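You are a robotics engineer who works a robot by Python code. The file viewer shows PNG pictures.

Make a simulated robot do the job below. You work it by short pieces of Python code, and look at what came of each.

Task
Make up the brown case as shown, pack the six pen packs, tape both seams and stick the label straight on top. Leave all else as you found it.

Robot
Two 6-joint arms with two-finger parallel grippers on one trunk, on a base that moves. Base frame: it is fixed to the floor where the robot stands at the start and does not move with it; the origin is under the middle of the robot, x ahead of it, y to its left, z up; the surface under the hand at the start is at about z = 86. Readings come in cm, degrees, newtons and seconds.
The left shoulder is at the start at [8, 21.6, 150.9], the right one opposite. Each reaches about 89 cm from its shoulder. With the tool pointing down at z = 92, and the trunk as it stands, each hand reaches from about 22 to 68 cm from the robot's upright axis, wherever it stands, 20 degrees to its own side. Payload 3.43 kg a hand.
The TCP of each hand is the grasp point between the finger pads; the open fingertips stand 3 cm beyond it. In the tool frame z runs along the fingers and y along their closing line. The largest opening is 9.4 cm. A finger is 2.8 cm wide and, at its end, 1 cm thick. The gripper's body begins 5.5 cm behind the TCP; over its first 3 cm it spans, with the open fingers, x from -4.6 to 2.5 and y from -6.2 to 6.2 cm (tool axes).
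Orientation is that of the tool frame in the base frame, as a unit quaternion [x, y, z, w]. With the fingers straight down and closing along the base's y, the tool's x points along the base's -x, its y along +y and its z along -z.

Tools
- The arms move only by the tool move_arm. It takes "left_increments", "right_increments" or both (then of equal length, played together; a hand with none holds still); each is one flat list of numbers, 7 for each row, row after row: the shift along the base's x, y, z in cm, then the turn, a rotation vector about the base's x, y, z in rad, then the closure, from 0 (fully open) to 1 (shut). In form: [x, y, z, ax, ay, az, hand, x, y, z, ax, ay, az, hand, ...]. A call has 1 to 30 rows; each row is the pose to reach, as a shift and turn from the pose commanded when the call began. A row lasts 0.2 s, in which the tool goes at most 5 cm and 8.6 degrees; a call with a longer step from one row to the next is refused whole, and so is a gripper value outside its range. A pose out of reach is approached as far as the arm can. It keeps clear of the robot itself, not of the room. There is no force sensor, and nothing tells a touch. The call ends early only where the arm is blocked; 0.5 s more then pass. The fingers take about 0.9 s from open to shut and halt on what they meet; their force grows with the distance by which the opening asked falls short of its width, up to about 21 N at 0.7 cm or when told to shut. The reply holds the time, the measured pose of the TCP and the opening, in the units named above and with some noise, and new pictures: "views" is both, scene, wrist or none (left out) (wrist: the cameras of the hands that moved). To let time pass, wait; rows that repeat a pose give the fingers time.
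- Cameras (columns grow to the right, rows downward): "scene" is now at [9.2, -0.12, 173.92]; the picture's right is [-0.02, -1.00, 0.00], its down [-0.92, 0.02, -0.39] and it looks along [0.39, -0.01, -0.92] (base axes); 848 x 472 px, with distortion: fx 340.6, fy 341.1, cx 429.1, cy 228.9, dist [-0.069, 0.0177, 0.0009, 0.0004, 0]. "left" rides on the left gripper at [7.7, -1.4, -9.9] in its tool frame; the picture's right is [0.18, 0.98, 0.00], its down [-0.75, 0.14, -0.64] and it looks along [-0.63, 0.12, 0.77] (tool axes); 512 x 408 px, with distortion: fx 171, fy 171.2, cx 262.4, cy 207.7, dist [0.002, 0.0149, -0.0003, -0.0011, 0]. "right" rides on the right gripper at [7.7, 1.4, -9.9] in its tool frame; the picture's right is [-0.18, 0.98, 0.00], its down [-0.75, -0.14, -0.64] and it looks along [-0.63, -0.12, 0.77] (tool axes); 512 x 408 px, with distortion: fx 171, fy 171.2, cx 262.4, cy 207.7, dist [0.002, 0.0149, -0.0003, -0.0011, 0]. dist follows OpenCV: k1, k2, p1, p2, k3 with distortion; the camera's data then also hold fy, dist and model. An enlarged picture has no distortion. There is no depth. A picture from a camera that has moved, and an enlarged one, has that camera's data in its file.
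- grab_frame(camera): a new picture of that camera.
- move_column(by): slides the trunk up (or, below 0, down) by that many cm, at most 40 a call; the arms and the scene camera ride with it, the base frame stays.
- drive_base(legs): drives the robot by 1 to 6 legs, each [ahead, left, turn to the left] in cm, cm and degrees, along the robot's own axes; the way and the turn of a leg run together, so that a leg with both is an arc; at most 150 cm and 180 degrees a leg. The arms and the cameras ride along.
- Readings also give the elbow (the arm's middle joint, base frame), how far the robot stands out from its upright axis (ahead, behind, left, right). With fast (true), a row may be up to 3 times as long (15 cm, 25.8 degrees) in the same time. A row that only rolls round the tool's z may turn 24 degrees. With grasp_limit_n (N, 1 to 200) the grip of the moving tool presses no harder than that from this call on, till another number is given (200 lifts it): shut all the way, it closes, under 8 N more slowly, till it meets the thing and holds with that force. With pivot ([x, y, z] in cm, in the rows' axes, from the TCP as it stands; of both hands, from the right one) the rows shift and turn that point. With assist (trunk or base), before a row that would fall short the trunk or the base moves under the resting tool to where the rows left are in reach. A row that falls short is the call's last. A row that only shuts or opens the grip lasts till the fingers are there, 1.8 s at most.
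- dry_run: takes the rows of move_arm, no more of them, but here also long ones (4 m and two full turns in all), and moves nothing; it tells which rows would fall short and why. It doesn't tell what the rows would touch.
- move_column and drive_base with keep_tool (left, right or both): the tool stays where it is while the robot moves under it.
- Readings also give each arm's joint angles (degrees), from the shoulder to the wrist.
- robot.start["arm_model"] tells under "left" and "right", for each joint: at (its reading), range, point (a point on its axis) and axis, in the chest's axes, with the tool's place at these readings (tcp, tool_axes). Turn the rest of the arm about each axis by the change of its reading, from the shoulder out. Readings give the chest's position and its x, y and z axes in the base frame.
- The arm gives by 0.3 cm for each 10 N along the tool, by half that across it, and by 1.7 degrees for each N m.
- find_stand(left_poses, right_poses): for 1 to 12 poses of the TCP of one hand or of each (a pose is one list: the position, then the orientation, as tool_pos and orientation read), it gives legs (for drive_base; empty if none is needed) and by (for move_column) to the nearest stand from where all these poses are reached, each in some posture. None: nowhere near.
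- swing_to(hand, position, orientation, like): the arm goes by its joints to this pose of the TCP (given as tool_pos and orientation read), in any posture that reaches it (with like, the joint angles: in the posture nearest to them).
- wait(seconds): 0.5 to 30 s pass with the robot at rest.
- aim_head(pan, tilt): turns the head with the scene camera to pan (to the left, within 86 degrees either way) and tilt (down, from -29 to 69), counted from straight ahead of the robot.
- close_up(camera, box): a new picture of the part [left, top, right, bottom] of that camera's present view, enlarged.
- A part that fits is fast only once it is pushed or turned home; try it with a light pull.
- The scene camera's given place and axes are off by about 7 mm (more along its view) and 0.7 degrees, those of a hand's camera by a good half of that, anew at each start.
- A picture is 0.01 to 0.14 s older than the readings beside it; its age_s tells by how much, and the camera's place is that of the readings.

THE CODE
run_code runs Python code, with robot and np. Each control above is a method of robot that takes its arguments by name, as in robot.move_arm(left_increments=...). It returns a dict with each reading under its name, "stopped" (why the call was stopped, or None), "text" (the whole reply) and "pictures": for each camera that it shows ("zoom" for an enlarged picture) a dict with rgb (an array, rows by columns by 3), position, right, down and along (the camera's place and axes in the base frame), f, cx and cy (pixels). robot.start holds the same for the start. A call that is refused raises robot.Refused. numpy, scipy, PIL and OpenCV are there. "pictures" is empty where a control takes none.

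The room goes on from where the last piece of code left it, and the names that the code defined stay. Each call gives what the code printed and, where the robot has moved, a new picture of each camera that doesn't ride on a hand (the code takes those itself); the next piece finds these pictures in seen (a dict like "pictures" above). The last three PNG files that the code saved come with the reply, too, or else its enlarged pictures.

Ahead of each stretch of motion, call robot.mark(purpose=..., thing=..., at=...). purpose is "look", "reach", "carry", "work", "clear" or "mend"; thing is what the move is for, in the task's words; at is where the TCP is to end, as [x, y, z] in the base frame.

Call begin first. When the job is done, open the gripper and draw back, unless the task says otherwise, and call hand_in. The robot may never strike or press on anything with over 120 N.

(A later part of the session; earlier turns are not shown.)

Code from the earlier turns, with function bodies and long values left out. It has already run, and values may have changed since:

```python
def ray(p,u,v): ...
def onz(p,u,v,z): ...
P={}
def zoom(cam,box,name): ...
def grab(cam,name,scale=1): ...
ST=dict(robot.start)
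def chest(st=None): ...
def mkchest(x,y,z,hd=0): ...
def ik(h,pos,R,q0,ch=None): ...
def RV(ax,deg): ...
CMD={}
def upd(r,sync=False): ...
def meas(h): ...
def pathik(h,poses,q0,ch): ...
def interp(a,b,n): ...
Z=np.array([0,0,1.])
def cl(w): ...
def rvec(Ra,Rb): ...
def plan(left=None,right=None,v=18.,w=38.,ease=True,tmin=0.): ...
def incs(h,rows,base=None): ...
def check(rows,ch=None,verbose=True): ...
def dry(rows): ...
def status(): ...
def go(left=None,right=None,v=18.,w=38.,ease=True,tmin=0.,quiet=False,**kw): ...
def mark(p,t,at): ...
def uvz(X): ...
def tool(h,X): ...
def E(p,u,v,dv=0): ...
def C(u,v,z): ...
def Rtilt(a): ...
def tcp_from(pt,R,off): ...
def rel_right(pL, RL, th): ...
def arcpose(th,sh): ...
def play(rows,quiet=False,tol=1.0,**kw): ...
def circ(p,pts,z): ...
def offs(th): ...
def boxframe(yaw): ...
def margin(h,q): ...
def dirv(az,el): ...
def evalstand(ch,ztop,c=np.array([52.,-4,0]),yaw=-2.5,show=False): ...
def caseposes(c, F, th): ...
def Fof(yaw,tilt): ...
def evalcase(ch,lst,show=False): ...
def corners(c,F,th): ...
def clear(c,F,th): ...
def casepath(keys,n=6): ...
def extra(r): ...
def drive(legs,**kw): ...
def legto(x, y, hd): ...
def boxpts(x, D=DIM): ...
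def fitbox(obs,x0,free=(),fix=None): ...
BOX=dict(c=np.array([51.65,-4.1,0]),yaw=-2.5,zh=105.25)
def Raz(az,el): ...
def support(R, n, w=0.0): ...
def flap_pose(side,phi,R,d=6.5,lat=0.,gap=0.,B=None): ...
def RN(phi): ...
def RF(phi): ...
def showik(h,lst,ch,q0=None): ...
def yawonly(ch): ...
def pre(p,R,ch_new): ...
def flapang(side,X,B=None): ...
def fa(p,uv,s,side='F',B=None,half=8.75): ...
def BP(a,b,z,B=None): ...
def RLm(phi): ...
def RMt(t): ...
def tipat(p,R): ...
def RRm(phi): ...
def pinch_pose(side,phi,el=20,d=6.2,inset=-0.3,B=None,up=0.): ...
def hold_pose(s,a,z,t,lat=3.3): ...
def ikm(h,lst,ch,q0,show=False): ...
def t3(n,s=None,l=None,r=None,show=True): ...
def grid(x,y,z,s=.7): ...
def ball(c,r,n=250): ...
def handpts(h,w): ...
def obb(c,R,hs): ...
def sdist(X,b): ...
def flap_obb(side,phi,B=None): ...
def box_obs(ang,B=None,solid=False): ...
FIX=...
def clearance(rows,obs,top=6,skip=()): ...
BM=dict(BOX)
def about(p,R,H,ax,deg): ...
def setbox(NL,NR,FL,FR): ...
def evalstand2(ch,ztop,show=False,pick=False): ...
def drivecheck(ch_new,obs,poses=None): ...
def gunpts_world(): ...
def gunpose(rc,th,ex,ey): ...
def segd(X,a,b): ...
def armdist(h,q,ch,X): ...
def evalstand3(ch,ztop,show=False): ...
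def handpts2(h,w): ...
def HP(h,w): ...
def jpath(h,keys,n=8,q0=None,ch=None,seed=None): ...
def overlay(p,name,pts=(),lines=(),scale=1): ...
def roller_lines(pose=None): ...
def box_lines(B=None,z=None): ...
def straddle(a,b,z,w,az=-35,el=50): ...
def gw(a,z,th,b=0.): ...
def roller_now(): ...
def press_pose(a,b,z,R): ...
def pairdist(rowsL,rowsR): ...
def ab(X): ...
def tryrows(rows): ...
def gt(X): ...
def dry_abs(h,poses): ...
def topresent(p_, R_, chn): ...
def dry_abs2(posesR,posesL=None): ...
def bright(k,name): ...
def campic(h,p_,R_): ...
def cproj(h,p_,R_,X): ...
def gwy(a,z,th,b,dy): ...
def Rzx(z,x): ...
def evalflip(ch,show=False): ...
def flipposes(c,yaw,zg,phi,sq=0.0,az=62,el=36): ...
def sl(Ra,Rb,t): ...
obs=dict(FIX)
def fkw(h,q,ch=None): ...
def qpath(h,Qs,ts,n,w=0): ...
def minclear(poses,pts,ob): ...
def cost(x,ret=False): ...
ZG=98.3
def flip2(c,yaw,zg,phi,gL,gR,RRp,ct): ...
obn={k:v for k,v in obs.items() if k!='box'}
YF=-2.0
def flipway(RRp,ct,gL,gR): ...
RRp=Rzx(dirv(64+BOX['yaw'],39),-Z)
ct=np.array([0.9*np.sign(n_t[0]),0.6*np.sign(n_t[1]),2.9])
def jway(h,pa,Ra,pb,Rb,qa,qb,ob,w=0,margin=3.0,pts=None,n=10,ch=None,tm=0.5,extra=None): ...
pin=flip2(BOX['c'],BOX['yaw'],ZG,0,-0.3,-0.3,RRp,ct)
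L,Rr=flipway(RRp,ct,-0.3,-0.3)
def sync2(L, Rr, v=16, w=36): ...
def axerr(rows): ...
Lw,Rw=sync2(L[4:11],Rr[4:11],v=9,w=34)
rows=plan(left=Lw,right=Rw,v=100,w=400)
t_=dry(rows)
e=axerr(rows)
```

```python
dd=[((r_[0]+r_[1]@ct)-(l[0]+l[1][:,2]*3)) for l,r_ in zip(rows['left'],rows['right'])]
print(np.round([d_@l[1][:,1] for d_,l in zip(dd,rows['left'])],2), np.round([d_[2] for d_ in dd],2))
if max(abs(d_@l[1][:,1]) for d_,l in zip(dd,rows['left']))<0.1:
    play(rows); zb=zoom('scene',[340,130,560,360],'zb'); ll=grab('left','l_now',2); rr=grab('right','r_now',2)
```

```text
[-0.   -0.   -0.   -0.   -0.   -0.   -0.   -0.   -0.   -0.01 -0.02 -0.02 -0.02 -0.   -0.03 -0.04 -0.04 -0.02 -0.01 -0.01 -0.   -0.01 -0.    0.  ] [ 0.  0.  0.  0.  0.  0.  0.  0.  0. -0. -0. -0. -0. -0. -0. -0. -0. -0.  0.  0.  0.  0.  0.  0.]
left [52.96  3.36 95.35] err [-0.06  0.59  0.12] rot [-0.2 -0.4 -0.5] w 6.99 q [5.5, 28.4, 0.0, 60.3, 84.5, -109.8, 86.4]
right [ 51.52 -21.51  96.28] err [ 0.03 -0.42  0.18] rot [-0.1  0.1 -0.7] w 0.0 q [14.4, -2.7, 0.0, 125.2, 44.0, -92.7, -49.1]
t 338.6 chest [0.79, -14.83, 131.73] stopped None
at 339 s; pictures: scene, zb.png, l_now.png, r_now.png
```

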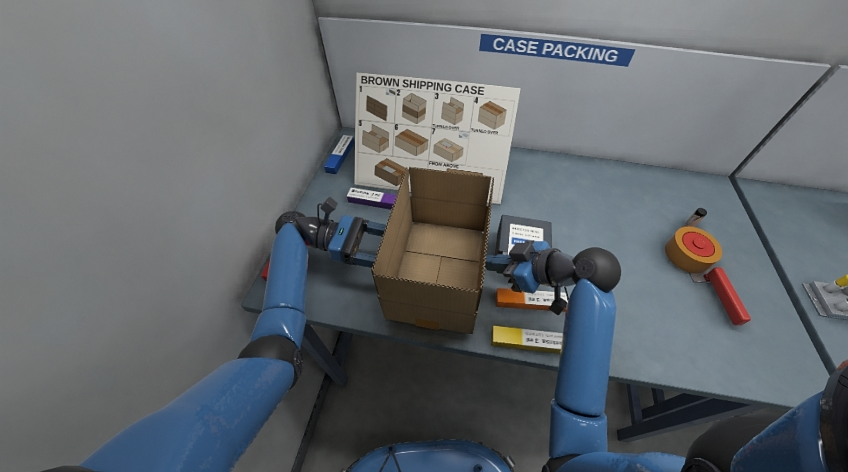

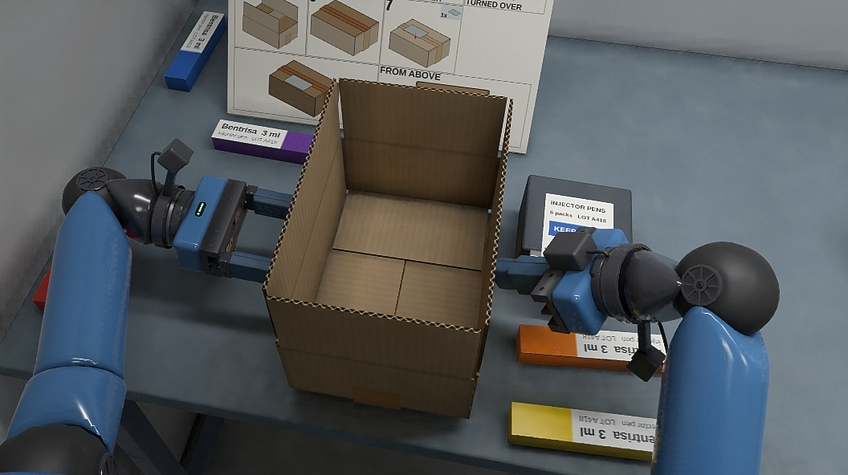

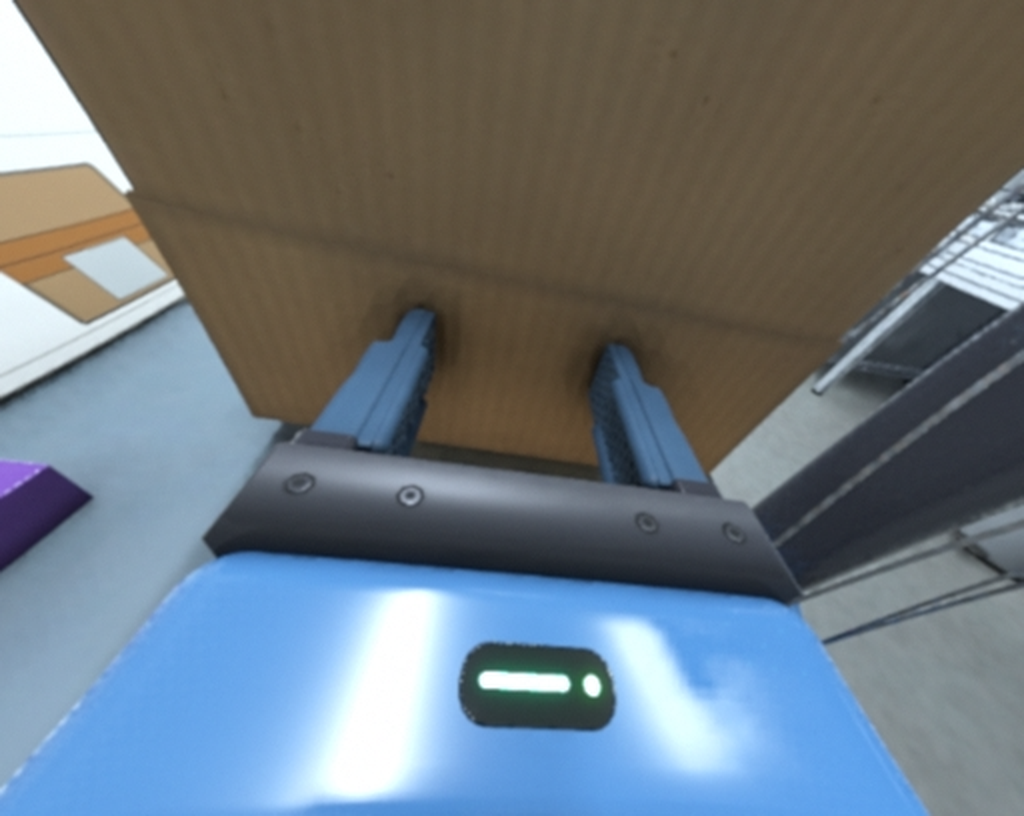

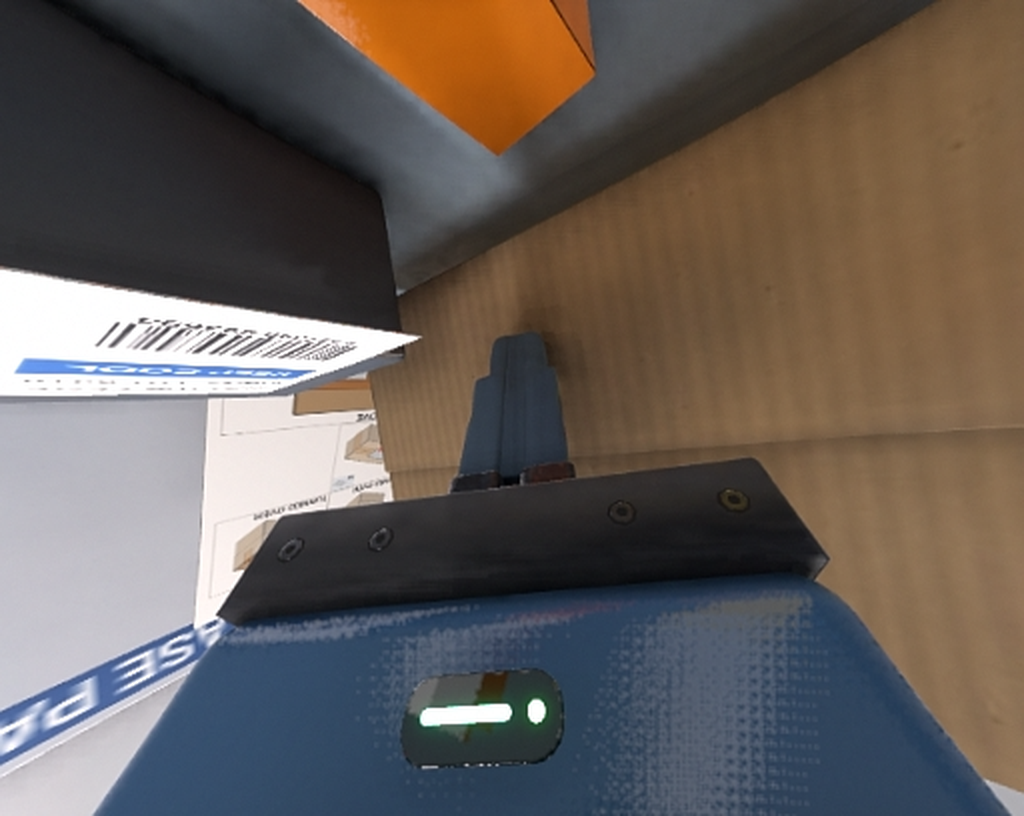

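```python
P['r_label2']=P['r_now']
z1=zoom('scene',[385,290,475,340],'z_nw'); bright('z_nw','b1')
```

```text
at 339 s; pictures: z_nw.png, b1.png
```

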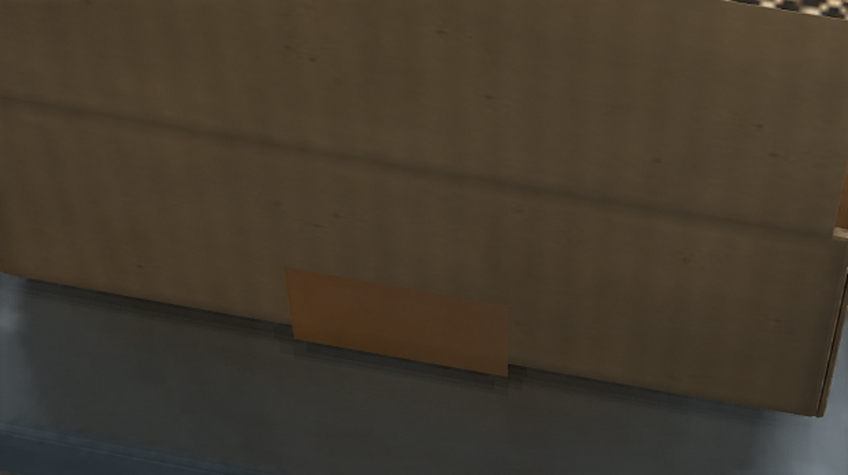

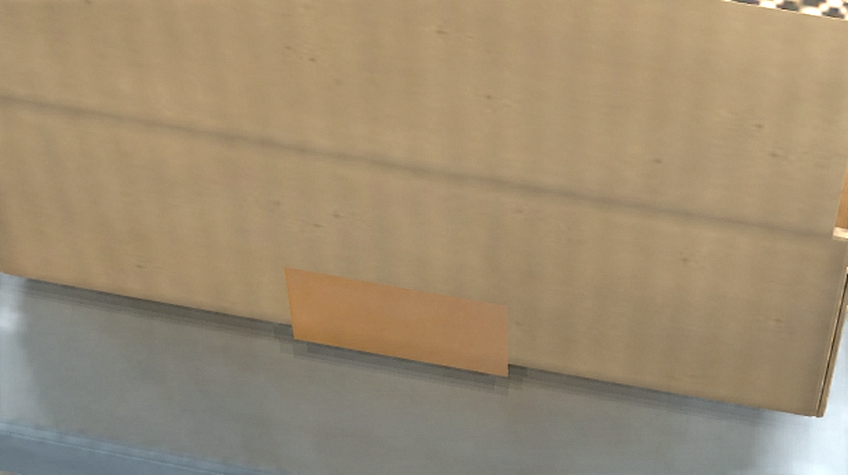

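```python
dz=np.array([0,0,-2.15])
pl_,Rl_=CMD['left']; pr_,Rr_=CMD['right']
e2=boxframe(YF)[1]
mark('carry','brown case',pl_+dz)
rows=plan(left=[(pl_+dz,Rl_,7,0.9)],right=[(pr_+dz,Rr_,0,0.9)],v=100); play(rows)
mark('clear','brown case',pl_+dz+e2*1.6+[0,0,1.5])
rows=plan(left=[(pl_+dz+e2*1.1,Rl_,7,0.6),(pl_+dz+e2*2.2+[0,0,2.5],Rl_,7,0.5)],right=[(pr_+dz-e2*1.0,Rr_,0,0.6),(pr_+dz-e2*2.2+[-0.5,0,2.5],Rr_,0,0.5)],v=100)
clearance(rows,obn,top=3); play(rows)
zb=zoom('scene',[340,150,560,360],'zb'); ll=grab('left','l_now',2); rr=grab('right','r_now',2)
```

```text
left [52.94  3.27 93.2 ] err [-0.08  0.5   0.12] rot [-0.2 -0.2 -0.4] w 6.99 q [5.5, 29.5, 0.0, 54.6, 82.9, -109.4, 81.9]
right [ 51.51 -21.51  94.16] err [ 0.02 -0.42  0.21] rot [-0.3  0.  -0.7] w 0.0 q [14.2, -4.1, 0.0, 122.5, 43.8, -89.6, -51.9]
t 340.3 chest [0.78, -14.85, 131.74] stopped None
  clear ('right', 'finger', 'printer') (1.2, 5)
  clear ('left', 'wrist', 'red') (1.4, 3)
  clear ('right', 'body', 'printer') (2.1, 3)
left [53.2   4.99 95.66] err [0.1  0.02 0.08] rot [-0.  -0.3  0.1] w 6.97 q [7.3, 29.5, 0.0, 59.0, 84.0, -111.1, 86.1]
right [ 50.75 -23.32  96.65] err [-0.16 -0.04  0.2 ] rot [ 0.2 -0.1 -0.4] w 0.0 q [18.0, -3.3, 0.0, 126.3, 46.4, -95.4, -51.1]
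t 342.4 chest [0.77, -14.83, 131.73] stopped None
at 342 s; pictures: scene, zb.png, l_now.png, r_now.png
```

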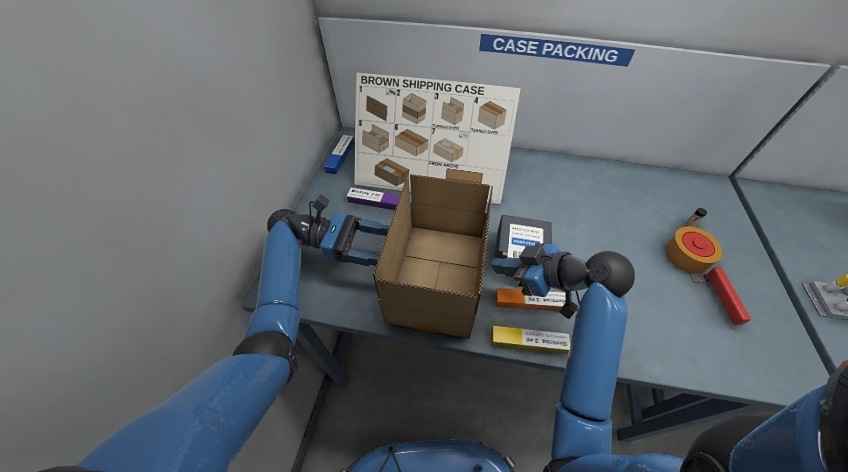

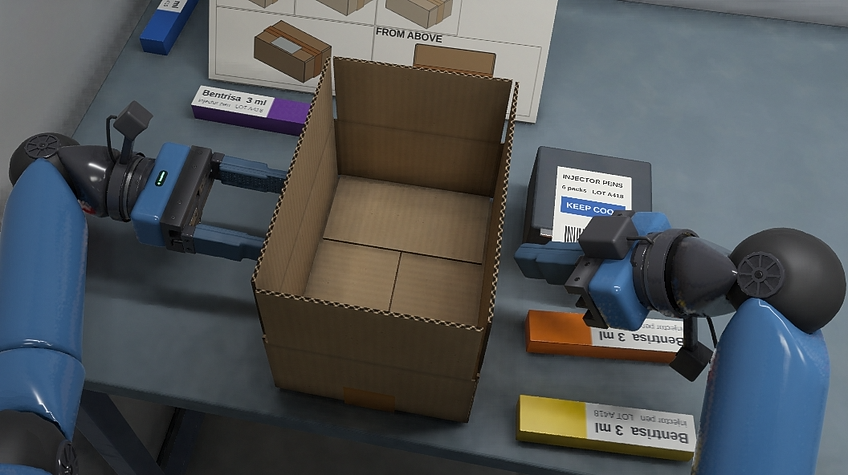

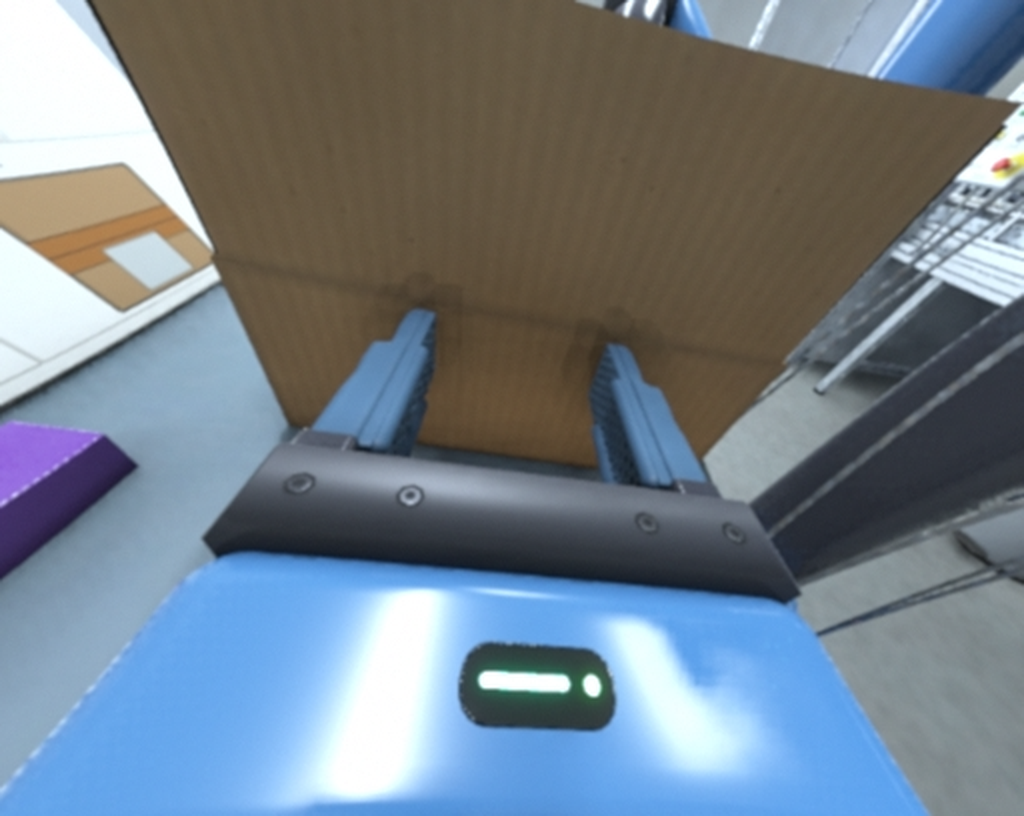

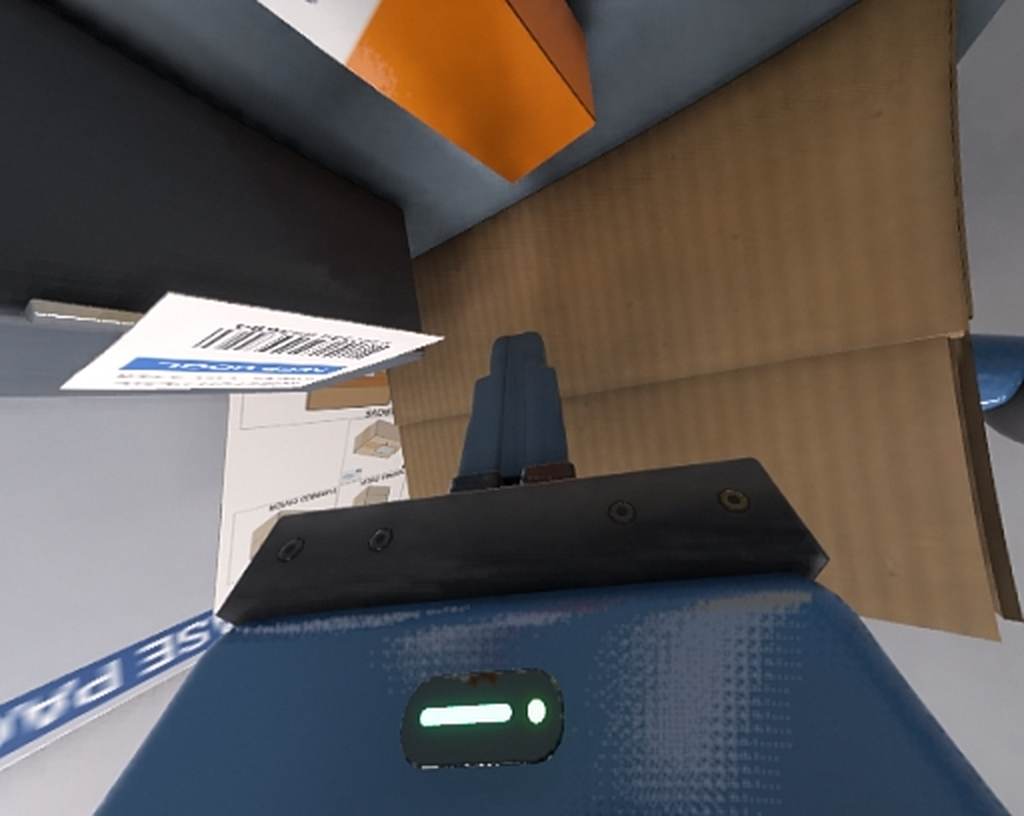

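View /workdir/runs/start0/pk1.png

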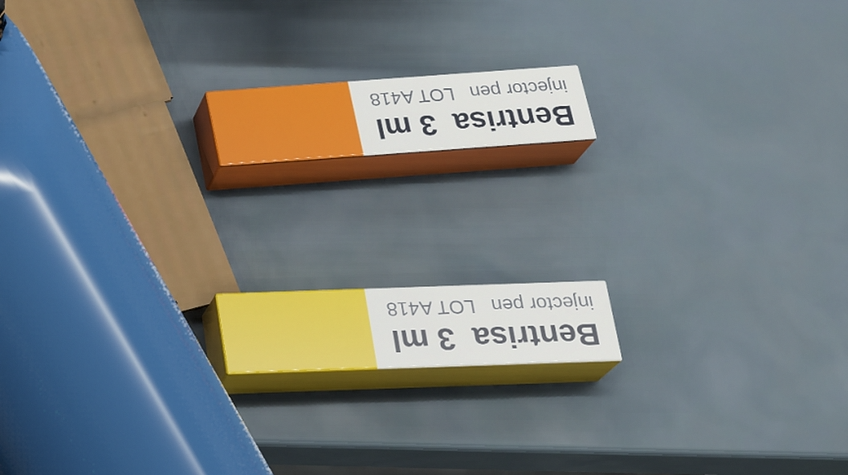

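View /workdir/runs/start0/pk2.png

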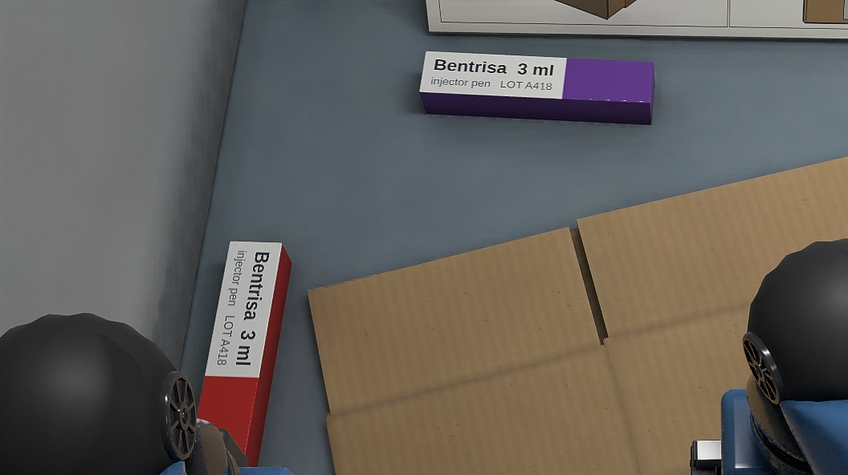

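View /workdir/runs/start0/back1.png

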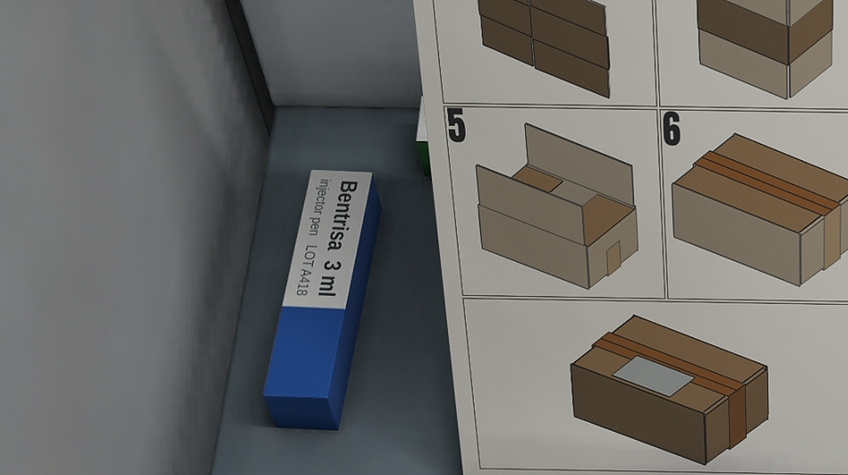

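```python
P['r_label3']=P['r_now']; zb=P['zb']
W={k:onz(zb,*v[:2],v[2]) for k,v in {'LF':(330,57,105.5),'LN':(253,281,105.5),'RF':(517,83,105.5),'RN':(490,326,105.5),'nL':(264,292,105.0),'nR':(483,331,105.0),'fL':(333,57,105.0),'fR':(510,80,105.0),'bL':(277,388,86.4),'bR':(467,421,86.4)}.items()}
c=(W['LF']+W['LN']+W['RF']+W['RN'])/4; d=W['LF']+W['RF']-W['LN']-W['RN']; yw=np.degrees(np.arctan2(d[1],d[0])); print(c,yw)
BOX['c']=np.array([52.6,-9.2,0.]); BOX['yaw']=-2.2; BOX['zh']=96.1; BM['c']=BOX['c'].copy(); BM['yaw']=-2.2; BM['zh']=96.4
ex,ey=boxframe(-2.2)[:2]
for k,v in W.items(): print(k,np.round(ab(v),2))
def packfit(p,uvs,z=88.75):
    X=np.array([onz(p,*uv,z) for uv in uvs]); c=X.mean(0)
    d=(X[1]+X[2]-X[0]-X[3])/2; w=(X[3]+X[2]-X[0]-X[1])/2
    print('c',c.round(2),'yaw',round(np.degrees(np.arctan2(d[1],d[0])),1),'L',np.linalg.norm(d).round(2),'W',np.linalg.norm(w).round(2))
    return c,np.degrees(np.arctan2(d[1],d[0]))
print('orange'); packfit(P['pk1'],[(208,93),(577,65),(596,138),(219,167)])
print('yellow'); packfit(P['pk1'],[(216,293),(605,281),(621,361),(227,375)])
print('purple'); packfit(P['pk2'],[(426,52),(654,62),(654,102),(420,92)])
print('blue'); packfit(P['back1'],[(264,395),(311,170),(373,171),(329,398)])
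for k in ('pk1','pk2','back1'): print(k,P[k]['position'])
print('red far',onz(P['pk2'],229,242,88.75),onz(P['pk2'],282,243,88.75),onz(P['pk2'],201,377,88.75),onz(P['pk2'],257,377,88.75))
print('green',onz(P['back1'],416,139,88.75),onz(P['back1'],421,97,88.75),onz(P['back1'],425,175,86.05))
print('back corner',onz(P['back1'],275,106,86.05),'poster edge',onz(P['pk2'],428,30,86.05))
z1=zoom('scene',[485,280,585,360],'z_or'); z2=zoom('scene',[315,120,405,215],'z_bl')
```

```text
[ 52.08  -9.26 105.5 ] -2.876738094637628
LF [ 12.47   8.86 105.5 ]
LN [-13.11   9.24 105.5 ]
RF [ 12.19  -9.33 105.5 ]
RN [-13.62  -9.1  105.5 ]
nL [-13.62   8.28 105.  ]
nR [-13.86  -8.66 105.  ]
fL [ 13.04   8.71 105.  ]
fR [ 12.99  -8.67 105.  ]
bL [-13.79   9.17  86.4 ]
bR [-13.69  -9.21  86.4 ]
orange
c [ 48.77 -30.97  88.75] yaw -86.4 L 15.61 W 3.36
yellow
c [ 39.51 -30.28  88.75] yaw -89.2 L 15.61 W 3.41
purple
c [73.5  10.54 88.75] yaw -94.2 L 15.78 W 3.31
blue
c [90.95 26.6  88.75] yaw -4.3 L 15.67 W 3.41
pk1 [  9.2   -0.12 173.92]
pk2 [  9.2   -0.12 173.92]
back1 [  9.2   -0.12 173.92]
red far [60.92 30.23 88.75] [60.78 26.79 88.75] [51.24 30.95 88.75] [51.16 27.47 88.75]
green [101.01  22.09  88.75] [104.17  22.01  88.75] [101.17  22.12  86.05]
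back corner [106.65  31.09  86.05] poster edge [79.77 18.84 86.05]
at 342 s; pictures: z_or.png, z_bl.png
```

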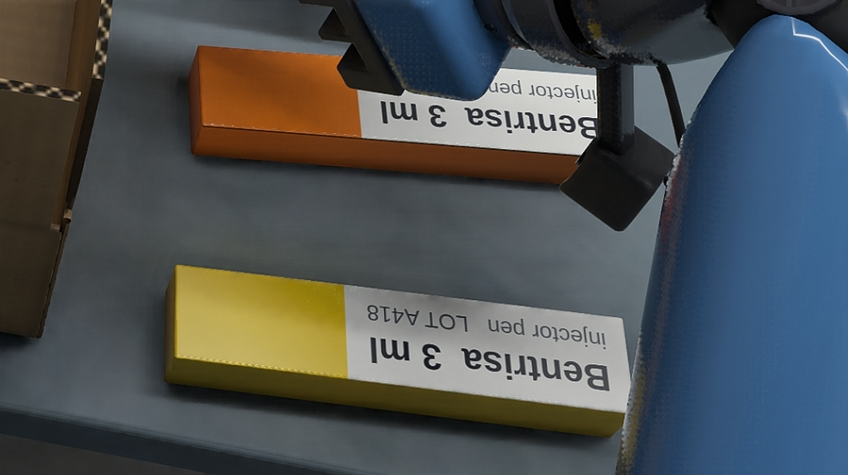

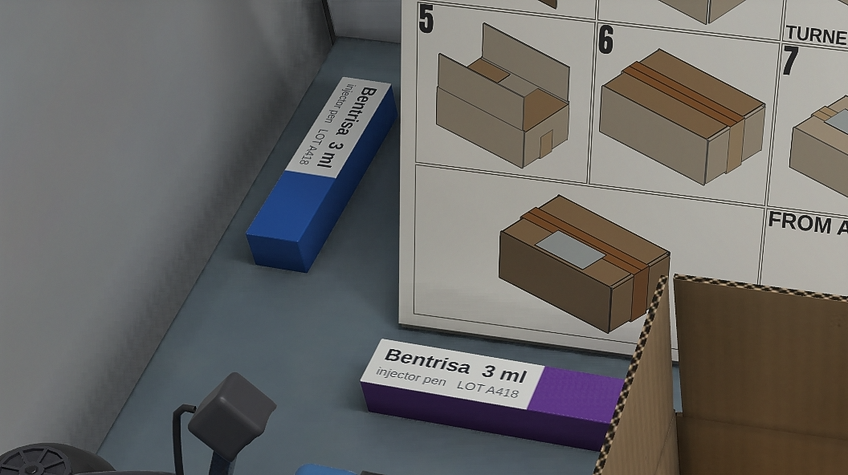

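```python
print(robot.start['stands out'], ST['stands out'])
BOX['c']=np.array([52.4,-9.1,0.]); BOX['yaw']=-2.6; BM['c']=BOX['c'].copy(); BM['yaw']=-2.6
ex,ey=boxframe(-2.6)[:2]
def Rdown(xaz,tilt=0,taz=0):
    R=Rzx(-Z,dirv(xaz,0))
    return RV(dirv(taz-90,0),tilt)@R   # fingers lean toward azimuth taz
print(Rdown(180,20,0)[:,2])
OFF=3.1; ZP=89.7
PK={'orange':((48.9,-30.65),-86.4),'yellow':((39.65,-29.95),-89.2),'purple':((73.6,10.85),-94.2),'red':((53.0,29.4),-4.4+180),'blue':((91.05,26.9),-4.3+180)}
def pick(n,dz=0):
    c,az=PK[n]; return np.array([c[0],c[1],ZP+dz])-dirv(az,0)*OFF, Rdown(az)
def place(a,layer=0,dz=0,tl=0):
    R=Rdown(BOX['yaw']-90,tl,BOX['yaw'])
    return BP(a,OFF,ZP+0.75+2.7*layer+dz),R
def tryik(h,poses,ch,q):
    Q=[];q=np.array(q,float)
    for p_,R_ in poses:
        o=ik(h,p_,R_,q,ch); q=o[0]; Q.append(np.r_[q,o[1]])
    return np.array(Q)
for st in ((19,-5,-20),(19,-3,-10),(17,-5,-15),(15,-5,-10),(15,-5,-20),(12,-5,-10),(19,-8,-25)):
    ch=mkchest(st[0],st[1],150.4,st[2]); print(st)
    for h,ps,q in (('right',[pick('orange'),pick('yellow'),pick('yellow',20),place(-7.35,0,19.5),place(-7.35),place(-2.45),place(-2.45,0,19.5)],[0,0,0,100,0,-100,-90]),('left',[pick('purple'),pick('purple',20),place(7.35,0,19.5),place(7.35),place(2.45,0,19.5),place(-2.45,1,17),pick('red',20),pick('red')],[0,30,0,60,0,-90,-90])):
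        Q=tryik(h,ps,ch,q); print('   ',h,'err',Q[:,7].round(1),'j1',Q[:,0].min().round(),Q[:,0].max().round(),'j2',Q[:,1].min().round(),'j4',Q[:,3].min().round(),Q[:,3].max().round(),'j6',Q[:,5].min().round(),'j7',Q[:,6].min().round(),Q[:,6].max().round())
    for zt_ in (122,128,134):
        Q=tryik('left',[pick('blue')],mkchest(st[0],st[1],zt_,st[2]),[20,50,0,40,0,-90,0]); print('      blue',zt_,Q.round(1)[0][[0,3,5,7]],end='')
    print()
```

```text
[43.7, 33.2, 30.5, 31.0] [65.1, 40.1, 35.3, 36.9]
[ 0.34  0.   -0.94]
(19, -5, -20)
    right err [0.  0.  3.1 4.4 0.  0.  4. ] j1 -61.0 -21.0 j2 -24.0 j4 86.0 143.0 j6 -115.0 j7 -93.0 -47.0
    left err [12.1 21.3 26.8 16.8 29.6 32.1 20.2 22.7] j1 -22.0 39.0 j2 -13.0 j4 2.0 135.0 j6 55.0 j7 -172.0 -56.0
      blue 122 [  33.2   58.3 -110.3    0. ]      blue 128 [  33.2   51.9 -101.6    0. ]      blue 134 [ 33.2  40.8 -90.7   0. ]
(19, -3, -10)
    right err [0.  0.  2.2 4.4 0.  0.  4.4] j1 -52.0 -6.0 j2 -30.0 j4 94.0 147.0 j6 -115.0 j7 -98.0 -45.0
    left err [10.4 19.  23.2 14.  25.9 28.4 16.9 19.4] j1 -33.0 24.0 j2 -11.0 j4 2.0 133.0 j6 55.0 j7 -172.0 -54.0
      blue 122 [  18.8   46.8 -104.5    0. ]      blue 128 [ 18.8  38.  -94.8   0. ]      blue 134 [ 18.8  12.5 -76.2   0.1]
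(17, -5, -15)
    right err [0.  0.  3.1 4.4 0.  0.  4. ] j1 -55.0 -16.0 j2 -24.0 j4 86.0 143.0 j6 -115.0 j7 -93.0 -47.0
    left err [10.3 18.8 24.3 14.8 27.1 29.8 18.7 21.3] j1 -23.0 33.0 j2 -9.0 j4 2.0 131.0 j6 55.0 j7 -172.0 -59.0
      blue 122 [  26.4   41.7 -101.9    0. ]      blue 128 [ 26.4  30.8 -91.1   0. ]      blue 134 [ 26.4  12.5 -75.6   0.8]
(15, -5, -10)
    right err [0.  0.  3.1 4.4 0.  0.  4. ] j1 -50.0 -10.0 j2 -24.0 j4 87.0 143.0 j6 -115.0 j7 -93.0 -47.0
    left err [ 8.6 16.3 21.8 12.8 24.7 27.5 17.4 20.1] j1 -25.0 27.0 j2 -4.0 j4 2.0 126.0 j6 54.0 j7 -172.0 -62.0
      blue 122 [ 19.9  12.5 -85.8   1. ]      blue 128 [ 19.9  12.5 -79.8   2. ]      blue 134 [ 19.9  12.5 -73.5   3.5]
(15, -5, -20)
    right err [0.  0.  3.8 4.1 0.  0.  3.4] j1 -57.0 -21.0 j2 -17.0 j4 79.0 138.0 j6 -115.0 j7 -93.0 -51.0
    left err [10.1 18.5 24.5 15.  27.4 30.2 19.4 22. ] j1 -16.0 39.0 j2 -7.0 j4 2.0 129.0 j6 55.0 j7 -172.0 -62.0
      blue 122 [ 32.4  36.9 -99.5   0. ]      blue 128 [ 32.4  21.9 -86.5   0. ]      blue 134 [ 32.4  12.5 -75.2   1.3]
(12, -5, -10)
    right err [0.  0.  3.7 4.2 0.  0.  3.6] j1 -47.0 -10.0 j2 -19.0 j4 81.0 139.0 j6 -115.0 j7 -93.0 -50.0
    left err [ 7.5 14.4 20.  11.5 22.9 25.9 16.9 19.7] j1 -22.0 27.0 j2 0.0 j4 2.0 121.0 j6 54.0 j7 -172.0 -65.0
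      blue 122 [ 19.5  12.5 -83.5   3.4]      blue 128 [ 19.5  12.5 -77.7   4.4]      blue 134 [ 19.5  12.5 -71.7   5.9]
(19, -8, -25)
    right err [0.  0.  3.6 4.  0.  0.  3.3] j1 -67.0 -31.0 j2 -20.0 j4 79.0 140.0 j6 -115.0 j7 -88.0 -45.0
    left err [12.7 22.  29.3 18.7 32.2 34.8 23.4 25.9] j1 -11.0 49.0 j2 -12.0 j4 2.0 134.0 j6 55.0 j7 -172.0 -62.0
      blue 122 [  42.5   59.5 -110.9    0. ]      blue 128 [  42.5   53.1 -102.2    0. ]      blue 134 [ 42.5  42.5 -91.5   0. ]
at 342 s; pictures: none, as the robot has not moved
```

```python
def pickt(n,dz,tl,taz=0):
    p_,R_=pick(n,dz); return p_,RV(dirv(taz-90,0),tl)@R_
for st in ((19,-5,-20),(19,-3,-10),(18,-4,-14),(17,-3,-15),(10,-6,0)):
    ch=mkchest(st[0],st[1],150.4,st[2]); print(st)
    for h,ps,q in (('right',[pick('orange'),pick('yellow'),pickt('yellow',20,14),place(-3,0,19.5,14),place(-7.35,0,3,-5),place(-7.35,0,0,-5),place(-2.45),place(-2.45,0,19.5,14)],[0,0,0,100,0,-100,-90]),('left',[pick('purple'),pickt('purple',20,12),place(4,0,19.5,18),place(7.35,0,0,5),place(2.45,0,19.5,18),place(-2.45,1,17,18),place(-2.45,1),pickt('red',20,14),pick('red')],[0,30,0,60,0,-90,90])):
        Q=tryik(h,ps,ch,q); print('   ',h,'err',Q[:,7].round(1),'j1',Q[:,0].min().round(),Q[:,0].max().round(),'j2',Q[:,1].min().round(),'j4',Q[:,3].min().round(),Q[:,3].max().round(),'j6',Q[:,5].round(),'j7',Q[:,6].min().round(),Q[:,6].max().round())
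```

```text
(19, -5, -20)
    right err [0.  0.  0.7 0.  0.  0.  0.  0. ] j1 -61.0 -21.0 j2 -27.0 j4 86.0 147.0 j6 [ -90.  -87. -106. -115. -100.  -94.  -90. -115.] j7 -93.0 -48.0
    left err [0. 0. 0. 0. 0. 0. 0. 0. 0.] j1 -41.0 64.0 j2 -18.0 j4 81.0 142.0 j6 [ -88. -113. -112.  -87. -112. -114.  -95. -115.  -89.] j7 -43.0 141.0
(19, -3, -10)
    right err [0.  0.  2.9 0.3 0.  0.  0.  0.3] j1 -53.0 -4.0 j2 -34.0 j4 94.0 147.0 j6 [ -89.  -84. -100. -115. -100.  -95.  -91. -115.] j7 -98.0 -47.0
    left err [0. 0. 0. 0. 0. 0. 0. 0. 0.] j1 -50.0 41.0 j2 -12.0 j4 73.0 138.0 j6 [ -86. -111. -112.  -87. -113. -115.  -96. -113.  -90.] j7 -32.0 139.0
(18, -4, -14)
    right err [0.  0.  1.6 0.1 0.  0.  0.  0. ] j1 -55.0 -13.0 j2 -30.0 j4 90.0 147.0 j6 [ -90.  -86. -104. -115. -100.  -95.  -91. -115.] j7 -95.0 -48.0
    left err [0. 0. 0. 0. 0. 0. 0. 0. 0.] j1 -44.0 49.0 j2 -12.0 j4 74.0 137.0 j6 [ -87. -111. -112.  -87. -112. -114.  -96. -114.  -90.] j7 -35.0 137.0
(17, -3, -15)
    right err [0.  0.  0.7 0.  0.  0.  0.  0. ] j1 -54.0 -11.0 j2 -27.0 j4 88.0 147.0 j6 [ -90.  -87. -106. -115. -100.  -95.  -91. -115.] j7 -97.0 -51.0
    left err [0. 0. 0. 0. 0. 0. 0. 0. 0.] j1 -43.0 48.0 j2 -11.0 j4 72.0 136.0 j6 [ -86. -111. -112.  -87. -112. -114.  -96. -114.  -90.] j7 -33.0 137.0
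(10, -6, 0)
    right err [0.  0.  0.1 0.  0.  0.  0.  0. ] j1 -40.0 -0.0 j2 -26.0 j4 85.0 147.0 j6 [ -90.  -87. -107. -114. -100.  -94.  -90. -114.] j7 -94.0 -50.0
    left err [0.4 0.  0.  0.  0.  0.  0.  0.  0. ] j1 -39.0 22.0 j2 2.0 j4 12.0 123.0 j6 [ -60. -101. -107.  -81. -108. -110.  -95. -111.  -88.] j7 -24.0 121.0
at 342 s; pictures: none, as the robot has not moved
```

```python
def tri2(obsl):
    A_=np.zeros((3,3));b_=np.zeros(3);rs=[]
    for p_,uv in obsl:
        o=np.array(p_['position']); d=onz(p_,uv[0],uv[1],o[2]-10)-o if False else None
        r_=ray(p_,uv[0],uv[1]); d=np.array(r_[1] if isinstance(r_,tuple) else r_,float); d/=np.linalg.norm(d)
        M=np.eye(3)-np.outer(d,d); A_+=M; b_+=M@o; rs.append((o,d))
    X=np.linalg.solve(A_,b_)
    return X,[round(np.linalg.norm(np.cross(X-o,d)),2) for o,d in rs]
h2=lambda u,v:(u/2,v/2)
l1,l2,l3=P['r_label1'],P['r_label2'],P['r_label3']
print(l1['position'],l2['position'],l3['position'])
print('front-left',tri2([(l1,h2(522,208)),(l2,h2(421,338)),(l3,h2(444,338))]))
print('far-right',tri2([(l1,h2(6,250)),(l3,h2(61,388))]))
print('far-left',tri2([(l1,h2(337,310)),(l3,h2(333,386))]))
for z in (92.6,92.9,93.2): print(z,onz(l3,*h2(167,293),z))
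ch=chest()
for zt_ in (131.7,135):
    ch=mkchest(0.78,-14.85,zt_,12.1)
    for tl in (0,5,8):
        Q=tryik('right',[pickt('orange',4,tl+6),pickt('orange',0,tl)],ch,[0,0,0,100,0,-100,-90]); print(zt_,tl,Q.round(1)[:,[0,3,5,7]].tolist())
ch=mkchest(0.78,-14.85,150.4,12.1)
Q=tryik('right',[pick('yellow'),pickt('yellow',20,12),place(-3,0,19.5,8),place(-7.35,0,3,-5),place(-7.35,0,0,-5),place(-2.45),place(-2.45,0,19.5,8)],ch,[0,0,0,100,0,-100,-90]); print(Q.round(1))
```

```text
[ 48.32 -33.57  99.71] [ 44.22 -31.91  96.66] [ 43.61 -33.72  96.88]
front-left (array([ 53.34, -24.43,  93.65]), [np.float64(0.03), np.float64(0.04), np.float64(0.01)])
far-right (array([ 64.05, -32.53,  93.7 ]), [np.float64(0.01), np.float64(0.01)])
far-left (array([ 64.23, -23.82,  93.65]), [np.float64(0.41), np.float64(0.41)])
92.6 [ 55.72 -31.29  92.6 ]
92.9 [ 54.87 -31.46  92.9 ]
93.2 [ 54.02 -31.63  93.2 ]
131.7 0 [[0.8, 124.3, -115.0, 3.7], [1.4, 116.3, -115.0, 3.1]]
131.7 5 [[0.2, 127.2, -115.0, 1.9], [0.9, 119.6, -115.0, 1.3]]
131.7 8 [[-0.2, 128.8, -115.0, 0.7], [0.5, 121.5, -115.0, 0.2]]
135 0 [[0.8, 121.0, -115.0, 1.4], [1.4, 112.7, -115.0, 0.8]]
135 5 [[0.1, 123.9, -113.8, 0.0], [0.9, 115.9, -112.3, 0.0]]
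135 8 [[-0.3, 125.4, -110.6, 0.0], [0.5, 117.6, -109.4, 0.0]]
[[  -3.5  -12.5    0.   101.9    0.   -89.4  -75.2    0. ]
 [  -6.4  -13.     0.   138.6   -4.1 -114.1  -74.4    0. ]
 [ -28.3   18.3    0.   102.5   -6.  -114.8  -49.8    0. ]
 [ -28.    14.     0.    78.5    3.4  -96.2  -47.     0. ]
 [ -28.    14.7    0.    72.2    3.4  -90.5  -47.4    0. ]
 [ -25.4   19.     0.    66.1    0.   -85.1  -49.9    0. ]
 [ -27.8   18.9    0.   101.6   -5.9 -114.5  -50.3    0. ]]
at 342 s; pictures: none, as the robot has not moved
```

```python
for p_,uvs in ((l3,((513,182),(595,120))),(l2,((499,155),(594,73)))):
    print([onz(p_,*h2(*uv),88.75).round(2) for uv in uvs])
print([onz(P['z_or'],*uv,88.75).round(2) for uv in ((198,45),(200,126),(176,265),(174,358),(622,318))])
obs['printer']=obb(np.array([62.3,-28.4,89.7]),FIX['printer'][1],np.array([5.7,6.1,3.7]))
obs['label']=obb(np.array([58.6,-28.2,93.65]),FIX['printer'][1],np.array([5.5,4.2,0.1]))
def openbox():
    B=np.c_[ex,ey,Z]; o={}
    for n,a,b,hs in (('wN',-13.15,0,(0.17,9.3,9.5)),('wF',13.15,0,(0.17,9.3,9.5)),('wL',0,9.15,(13.3,0.17,9.7)),('wR',0,-9.15,(13.3,0.17,9.7))):
        o[n]=obb(BP(a,b,86.05+hs[2]),B,np.array(hs))
    return o
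obs.pop('box',None); obs.update(openbox())
mark('reach','orange pen pack',pick('orange')[0])
r=robot.move_column(by=18.6,keep_tool='right'); upd(r,True); status()
for h in ('left','right'): CMD[h]=meas(h)[:2]
```

```text
[array([ 50.03, -23.18,  88.75]), array([ 46.77, -23.48,  88.75])]
[array([ 50.05, -23.14,  88.75]), array([ 46.82, -23.38,  88.75])]
[array([ 49.82, -23.01,  88.75]), array([ 46.4 , -23.16,  88.75]), array([ 40.82, -22.41,  88.75]), array([ 37.42, -22.44,  88.75]), array([ 41.12, -38.05,  88.75])]
left [ 53.16   5.1  114.24] err [0. 0. 0.] rot [0. 0. 0.] w 6.97 q [7.3, 29.6, 0.0, 59.5, 84.2, -111.1, 86.7]
right [ 50.92 -23.39  96.48] err [0. 0. 0.] rot [0. 0. 0.] w 0.0 q [18.1, -8.0, 0.0, 97.1, 49.2, -72.3, -76.2]
t 345.6 chest [0.73, -14.89, 149.92] stopped None
at 346 s; pictures: scene
```

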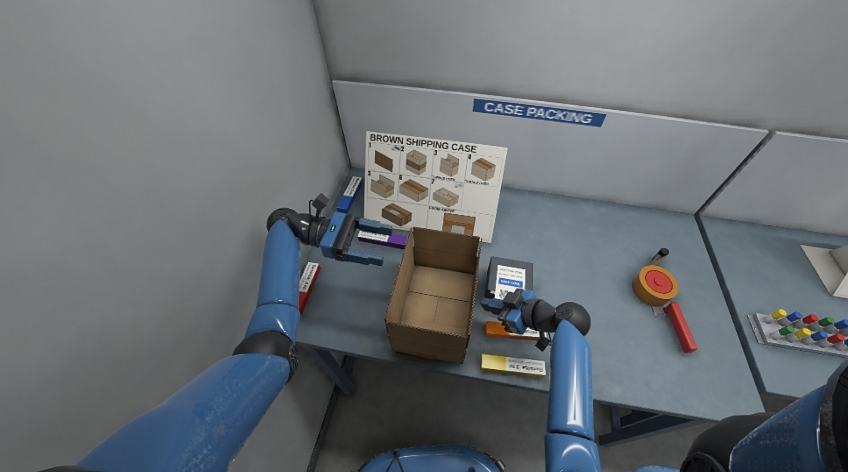

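```python
BOX['c']=np.array([52.5,-9.25,0.]); BM['c']=BOX['c'].copy(); obs.update(openbox())
PK['orange']=((48.85,-31.0),-86.4); PK['yellow']=((39.5,-30.25),-89.2)
chF=mkchest(18,-4,149.9,-15)
hovP=pickt('purple',12,0)
preP=pre(hovP[0],hovP[1],chF); print(preP[0])
o1=pickt('orange',5.0,4); o0=pickt('orange',0,3)
wr=[(np.array([48.6,-25.5,97.0]),sl(CMD['right'][1],o1[1],0.6),3.5),o1+(4.9,)]
wl=[(np.array([48,16,110.]),sl(CMD['left'][1],preP[1],0.55),6),(preP[0]+[0,-1,2],preP[1],5.2)]
rows=plan(left=wl,right=wr,v=20,w=38); check(rows); t_=dry(rows); clearance(rows,obs,top=8); print(len(rows['right']))
```

```text
[ 42.2   26.56 101.72]
left rows 14 err 2.22 maxstep 7.9 
  min [   8.   12.    0.   61.    0. -115.   88.] max [  14.   29.    0.  100.   83. -111.   96.] end [  13.   12.    0.  100.    0. -113.   88.]
right rows 14 err 0.0 maxstep 4.8 
  min [  2.  -8.   0.  97.  -1. -95. -83.] max [ 18.  -1.   0. 106.  48. -73. -75.] end [  2.  -1.   0. 101.  -1. -95. -83.]
left hand would fall short: row 5, 6, 7, 8, 9, 10, 11, 12, 13, 14, 15 (row 5: joint 5 at its end (1 is at the shoulder); short by 0.6 cm and 2.0 degrees; another posture of the arm reaches the last pose; with assist the robot looks for a place from which the rows are in reach)
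  clear ('right', 'finger', 'label') (0.7, 13)
  clear ('right', 'finger', 'wR') (1.6, 0)
  clear ('left', 'wrist', 'wall') (1.9, 5)
  clear ('right', 'finger', 'orange') (3.0, 13)
  clear ('right', 'finger', 'printer') (4.1, 13)
  clear ('right', 'body', 'label') (4.3, 0)
  clear ('right', 'body', 'wR') (4.6, 7)
  clear ('right', 'finger', 'yellow') (4.8, 13)
14
at 346 s; pictures: scene
```

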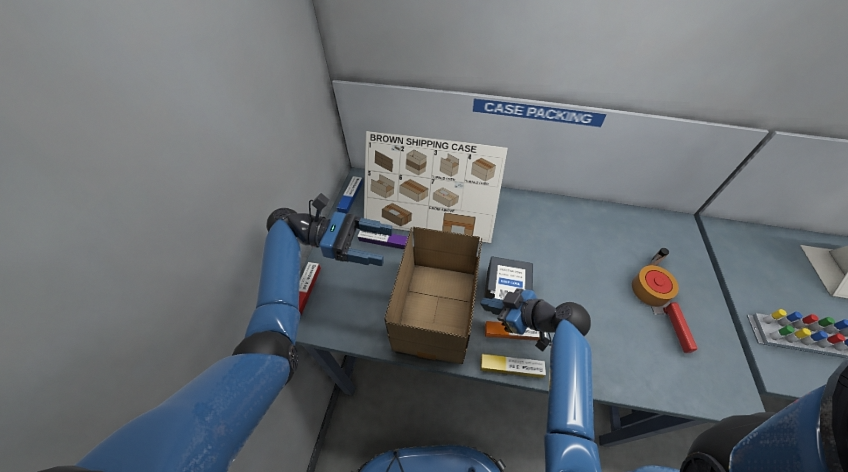

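```python
hovP=pickt('purple',11,8); hovP=(hovP[0]+[0.5,-1.5,0],hovP[1]); preP=pre(hovP[0],hovP[1],chF); print(preP[0])
ws=jway('left',*CMD['left'],preP[0],preP[1],ST['left_joint angles'],[13,12,0,100,0,-105,88],{k:obs[k] for k in ('wL','wall','red','wN')},w=6,margin=4,n=6)
wl=[w_+(7-1.8*(i+1)/6,) for i,w_ in enumerate(ws)]
o1=pickt('orange',5.0,7); o1=(o1[0]+[-0.6,0,0],o1[1])
wr=[(np.array([48.3,-25.7,97.0]),sl(CMD['right'][1],o1[1],0.6),3.5),o1+(4.9,)]
rows=plan(left=wl,right=wr,v=20,w=38); check(rows); t_=dry(rows); cl_=clearance(rows,obs,top=5); print(len(rows['right']))
if 'fall short' not in t_['text'] and min(v[0] for v in cl_.values())>1.0:
    play(rows); rr=grab('right','r_now',2); zb=zoom('scene',[370,210,570,390],'zb')
```

```text
[ 43.33  25.46 100.72]
jway [   7.   30.    0.   59.   84. -111.   87.] [  12.    8.    0.  100.   -0. -100.   89.] (np.float64(4.0), 72, array([  12.,   17.,    0.,   91.,   40., -108.,   93.]))
left rows 18 err 0.0 maxstep 7.3 
  min [   7.    8.    0.   60.   -0. -111.   87.] max [  12.   29.    0.  100.   83. -100.   93.] end [  12.    8.    0.  100.   -0. -100.   89.]
right rows 18 err 0.0 maxstep 6.4 
  min [  1.  -8.   0.  98.  -1. -92. -83.] max [ 18.  -4.   0. 108.  48. -73. -75.] end [  1.  -4.   0. 103.  -1. -92. -83.]
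every row is in reach
  clear ('right', 'finger', 'label') (1.0, 2)
  clear ('right', 'finger', 'wR') (1.6, 0)
  clear ('right', 'finger', 'orange') (3.0, 9)
  clear ('left', 'wrist', 'wall') (3.9, 7)
  clear ('right', 'finger', 'yellow') (4.3, 9)
18
at 346 s; pictures: scene
```

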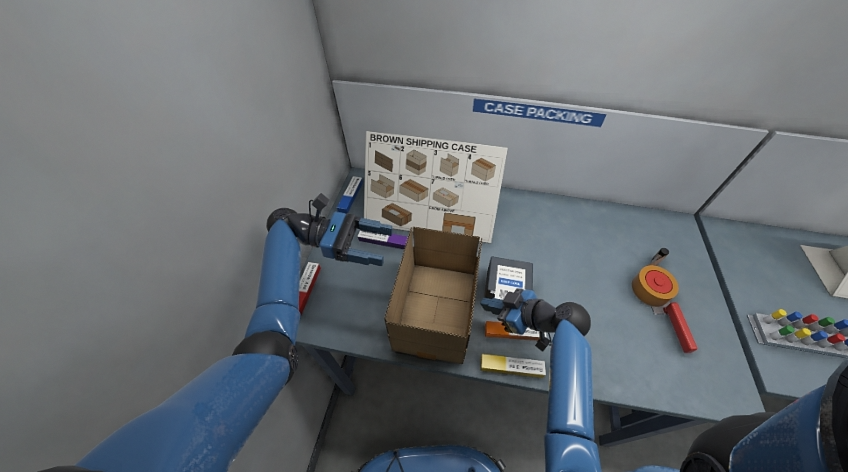

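```python
wr=[(np.array([47.6,-25.5,97.2]),sl(CMD['right'][1],o1[1],0.55),3.0),o1+(4.9,)]
rows=plan(left=wl,right=wr,v=20,w=38); t_=dry(rows); cl_=clearance(rows,obs,top=3)
if 'fall short' not in t_['text'] and min(v[0] for v in cl_.values())>=1.0:
    play(rows); rr=grab('right','r_now',2); zb=zoom('scene',[370,210,570,390],'zb')
```

```text
every row is in reach
  clear ('right', 'finger', 'label') (1.2, 17)
  clear ('right', 'finger', 'wR') (1.6, 0)
  clear ('right', 'finger', 'orange') (3.0, 9)
left [ 43.37  25.47 100.84] err [0.04 0.01 0.12] rot [-0.1 -0.1  0.2] w 5.67 q [11.7, 8.2, 0.0, 99.9, -0.5, -100.0, 89.1]
right [ 48.01 -27.87  94.74] err [-0.05  0.04  0.04] rot [ 0.1  0.1 -0. ] w 4.9 q [1.2, -4.0, 0.0, 103.4, -1.1, -92.6, -82.7]
t 349.9 chest [0.73, -14.89, 149.93] stopped None
at 350 s; pictures: scene, r_now.png, zb.png
```

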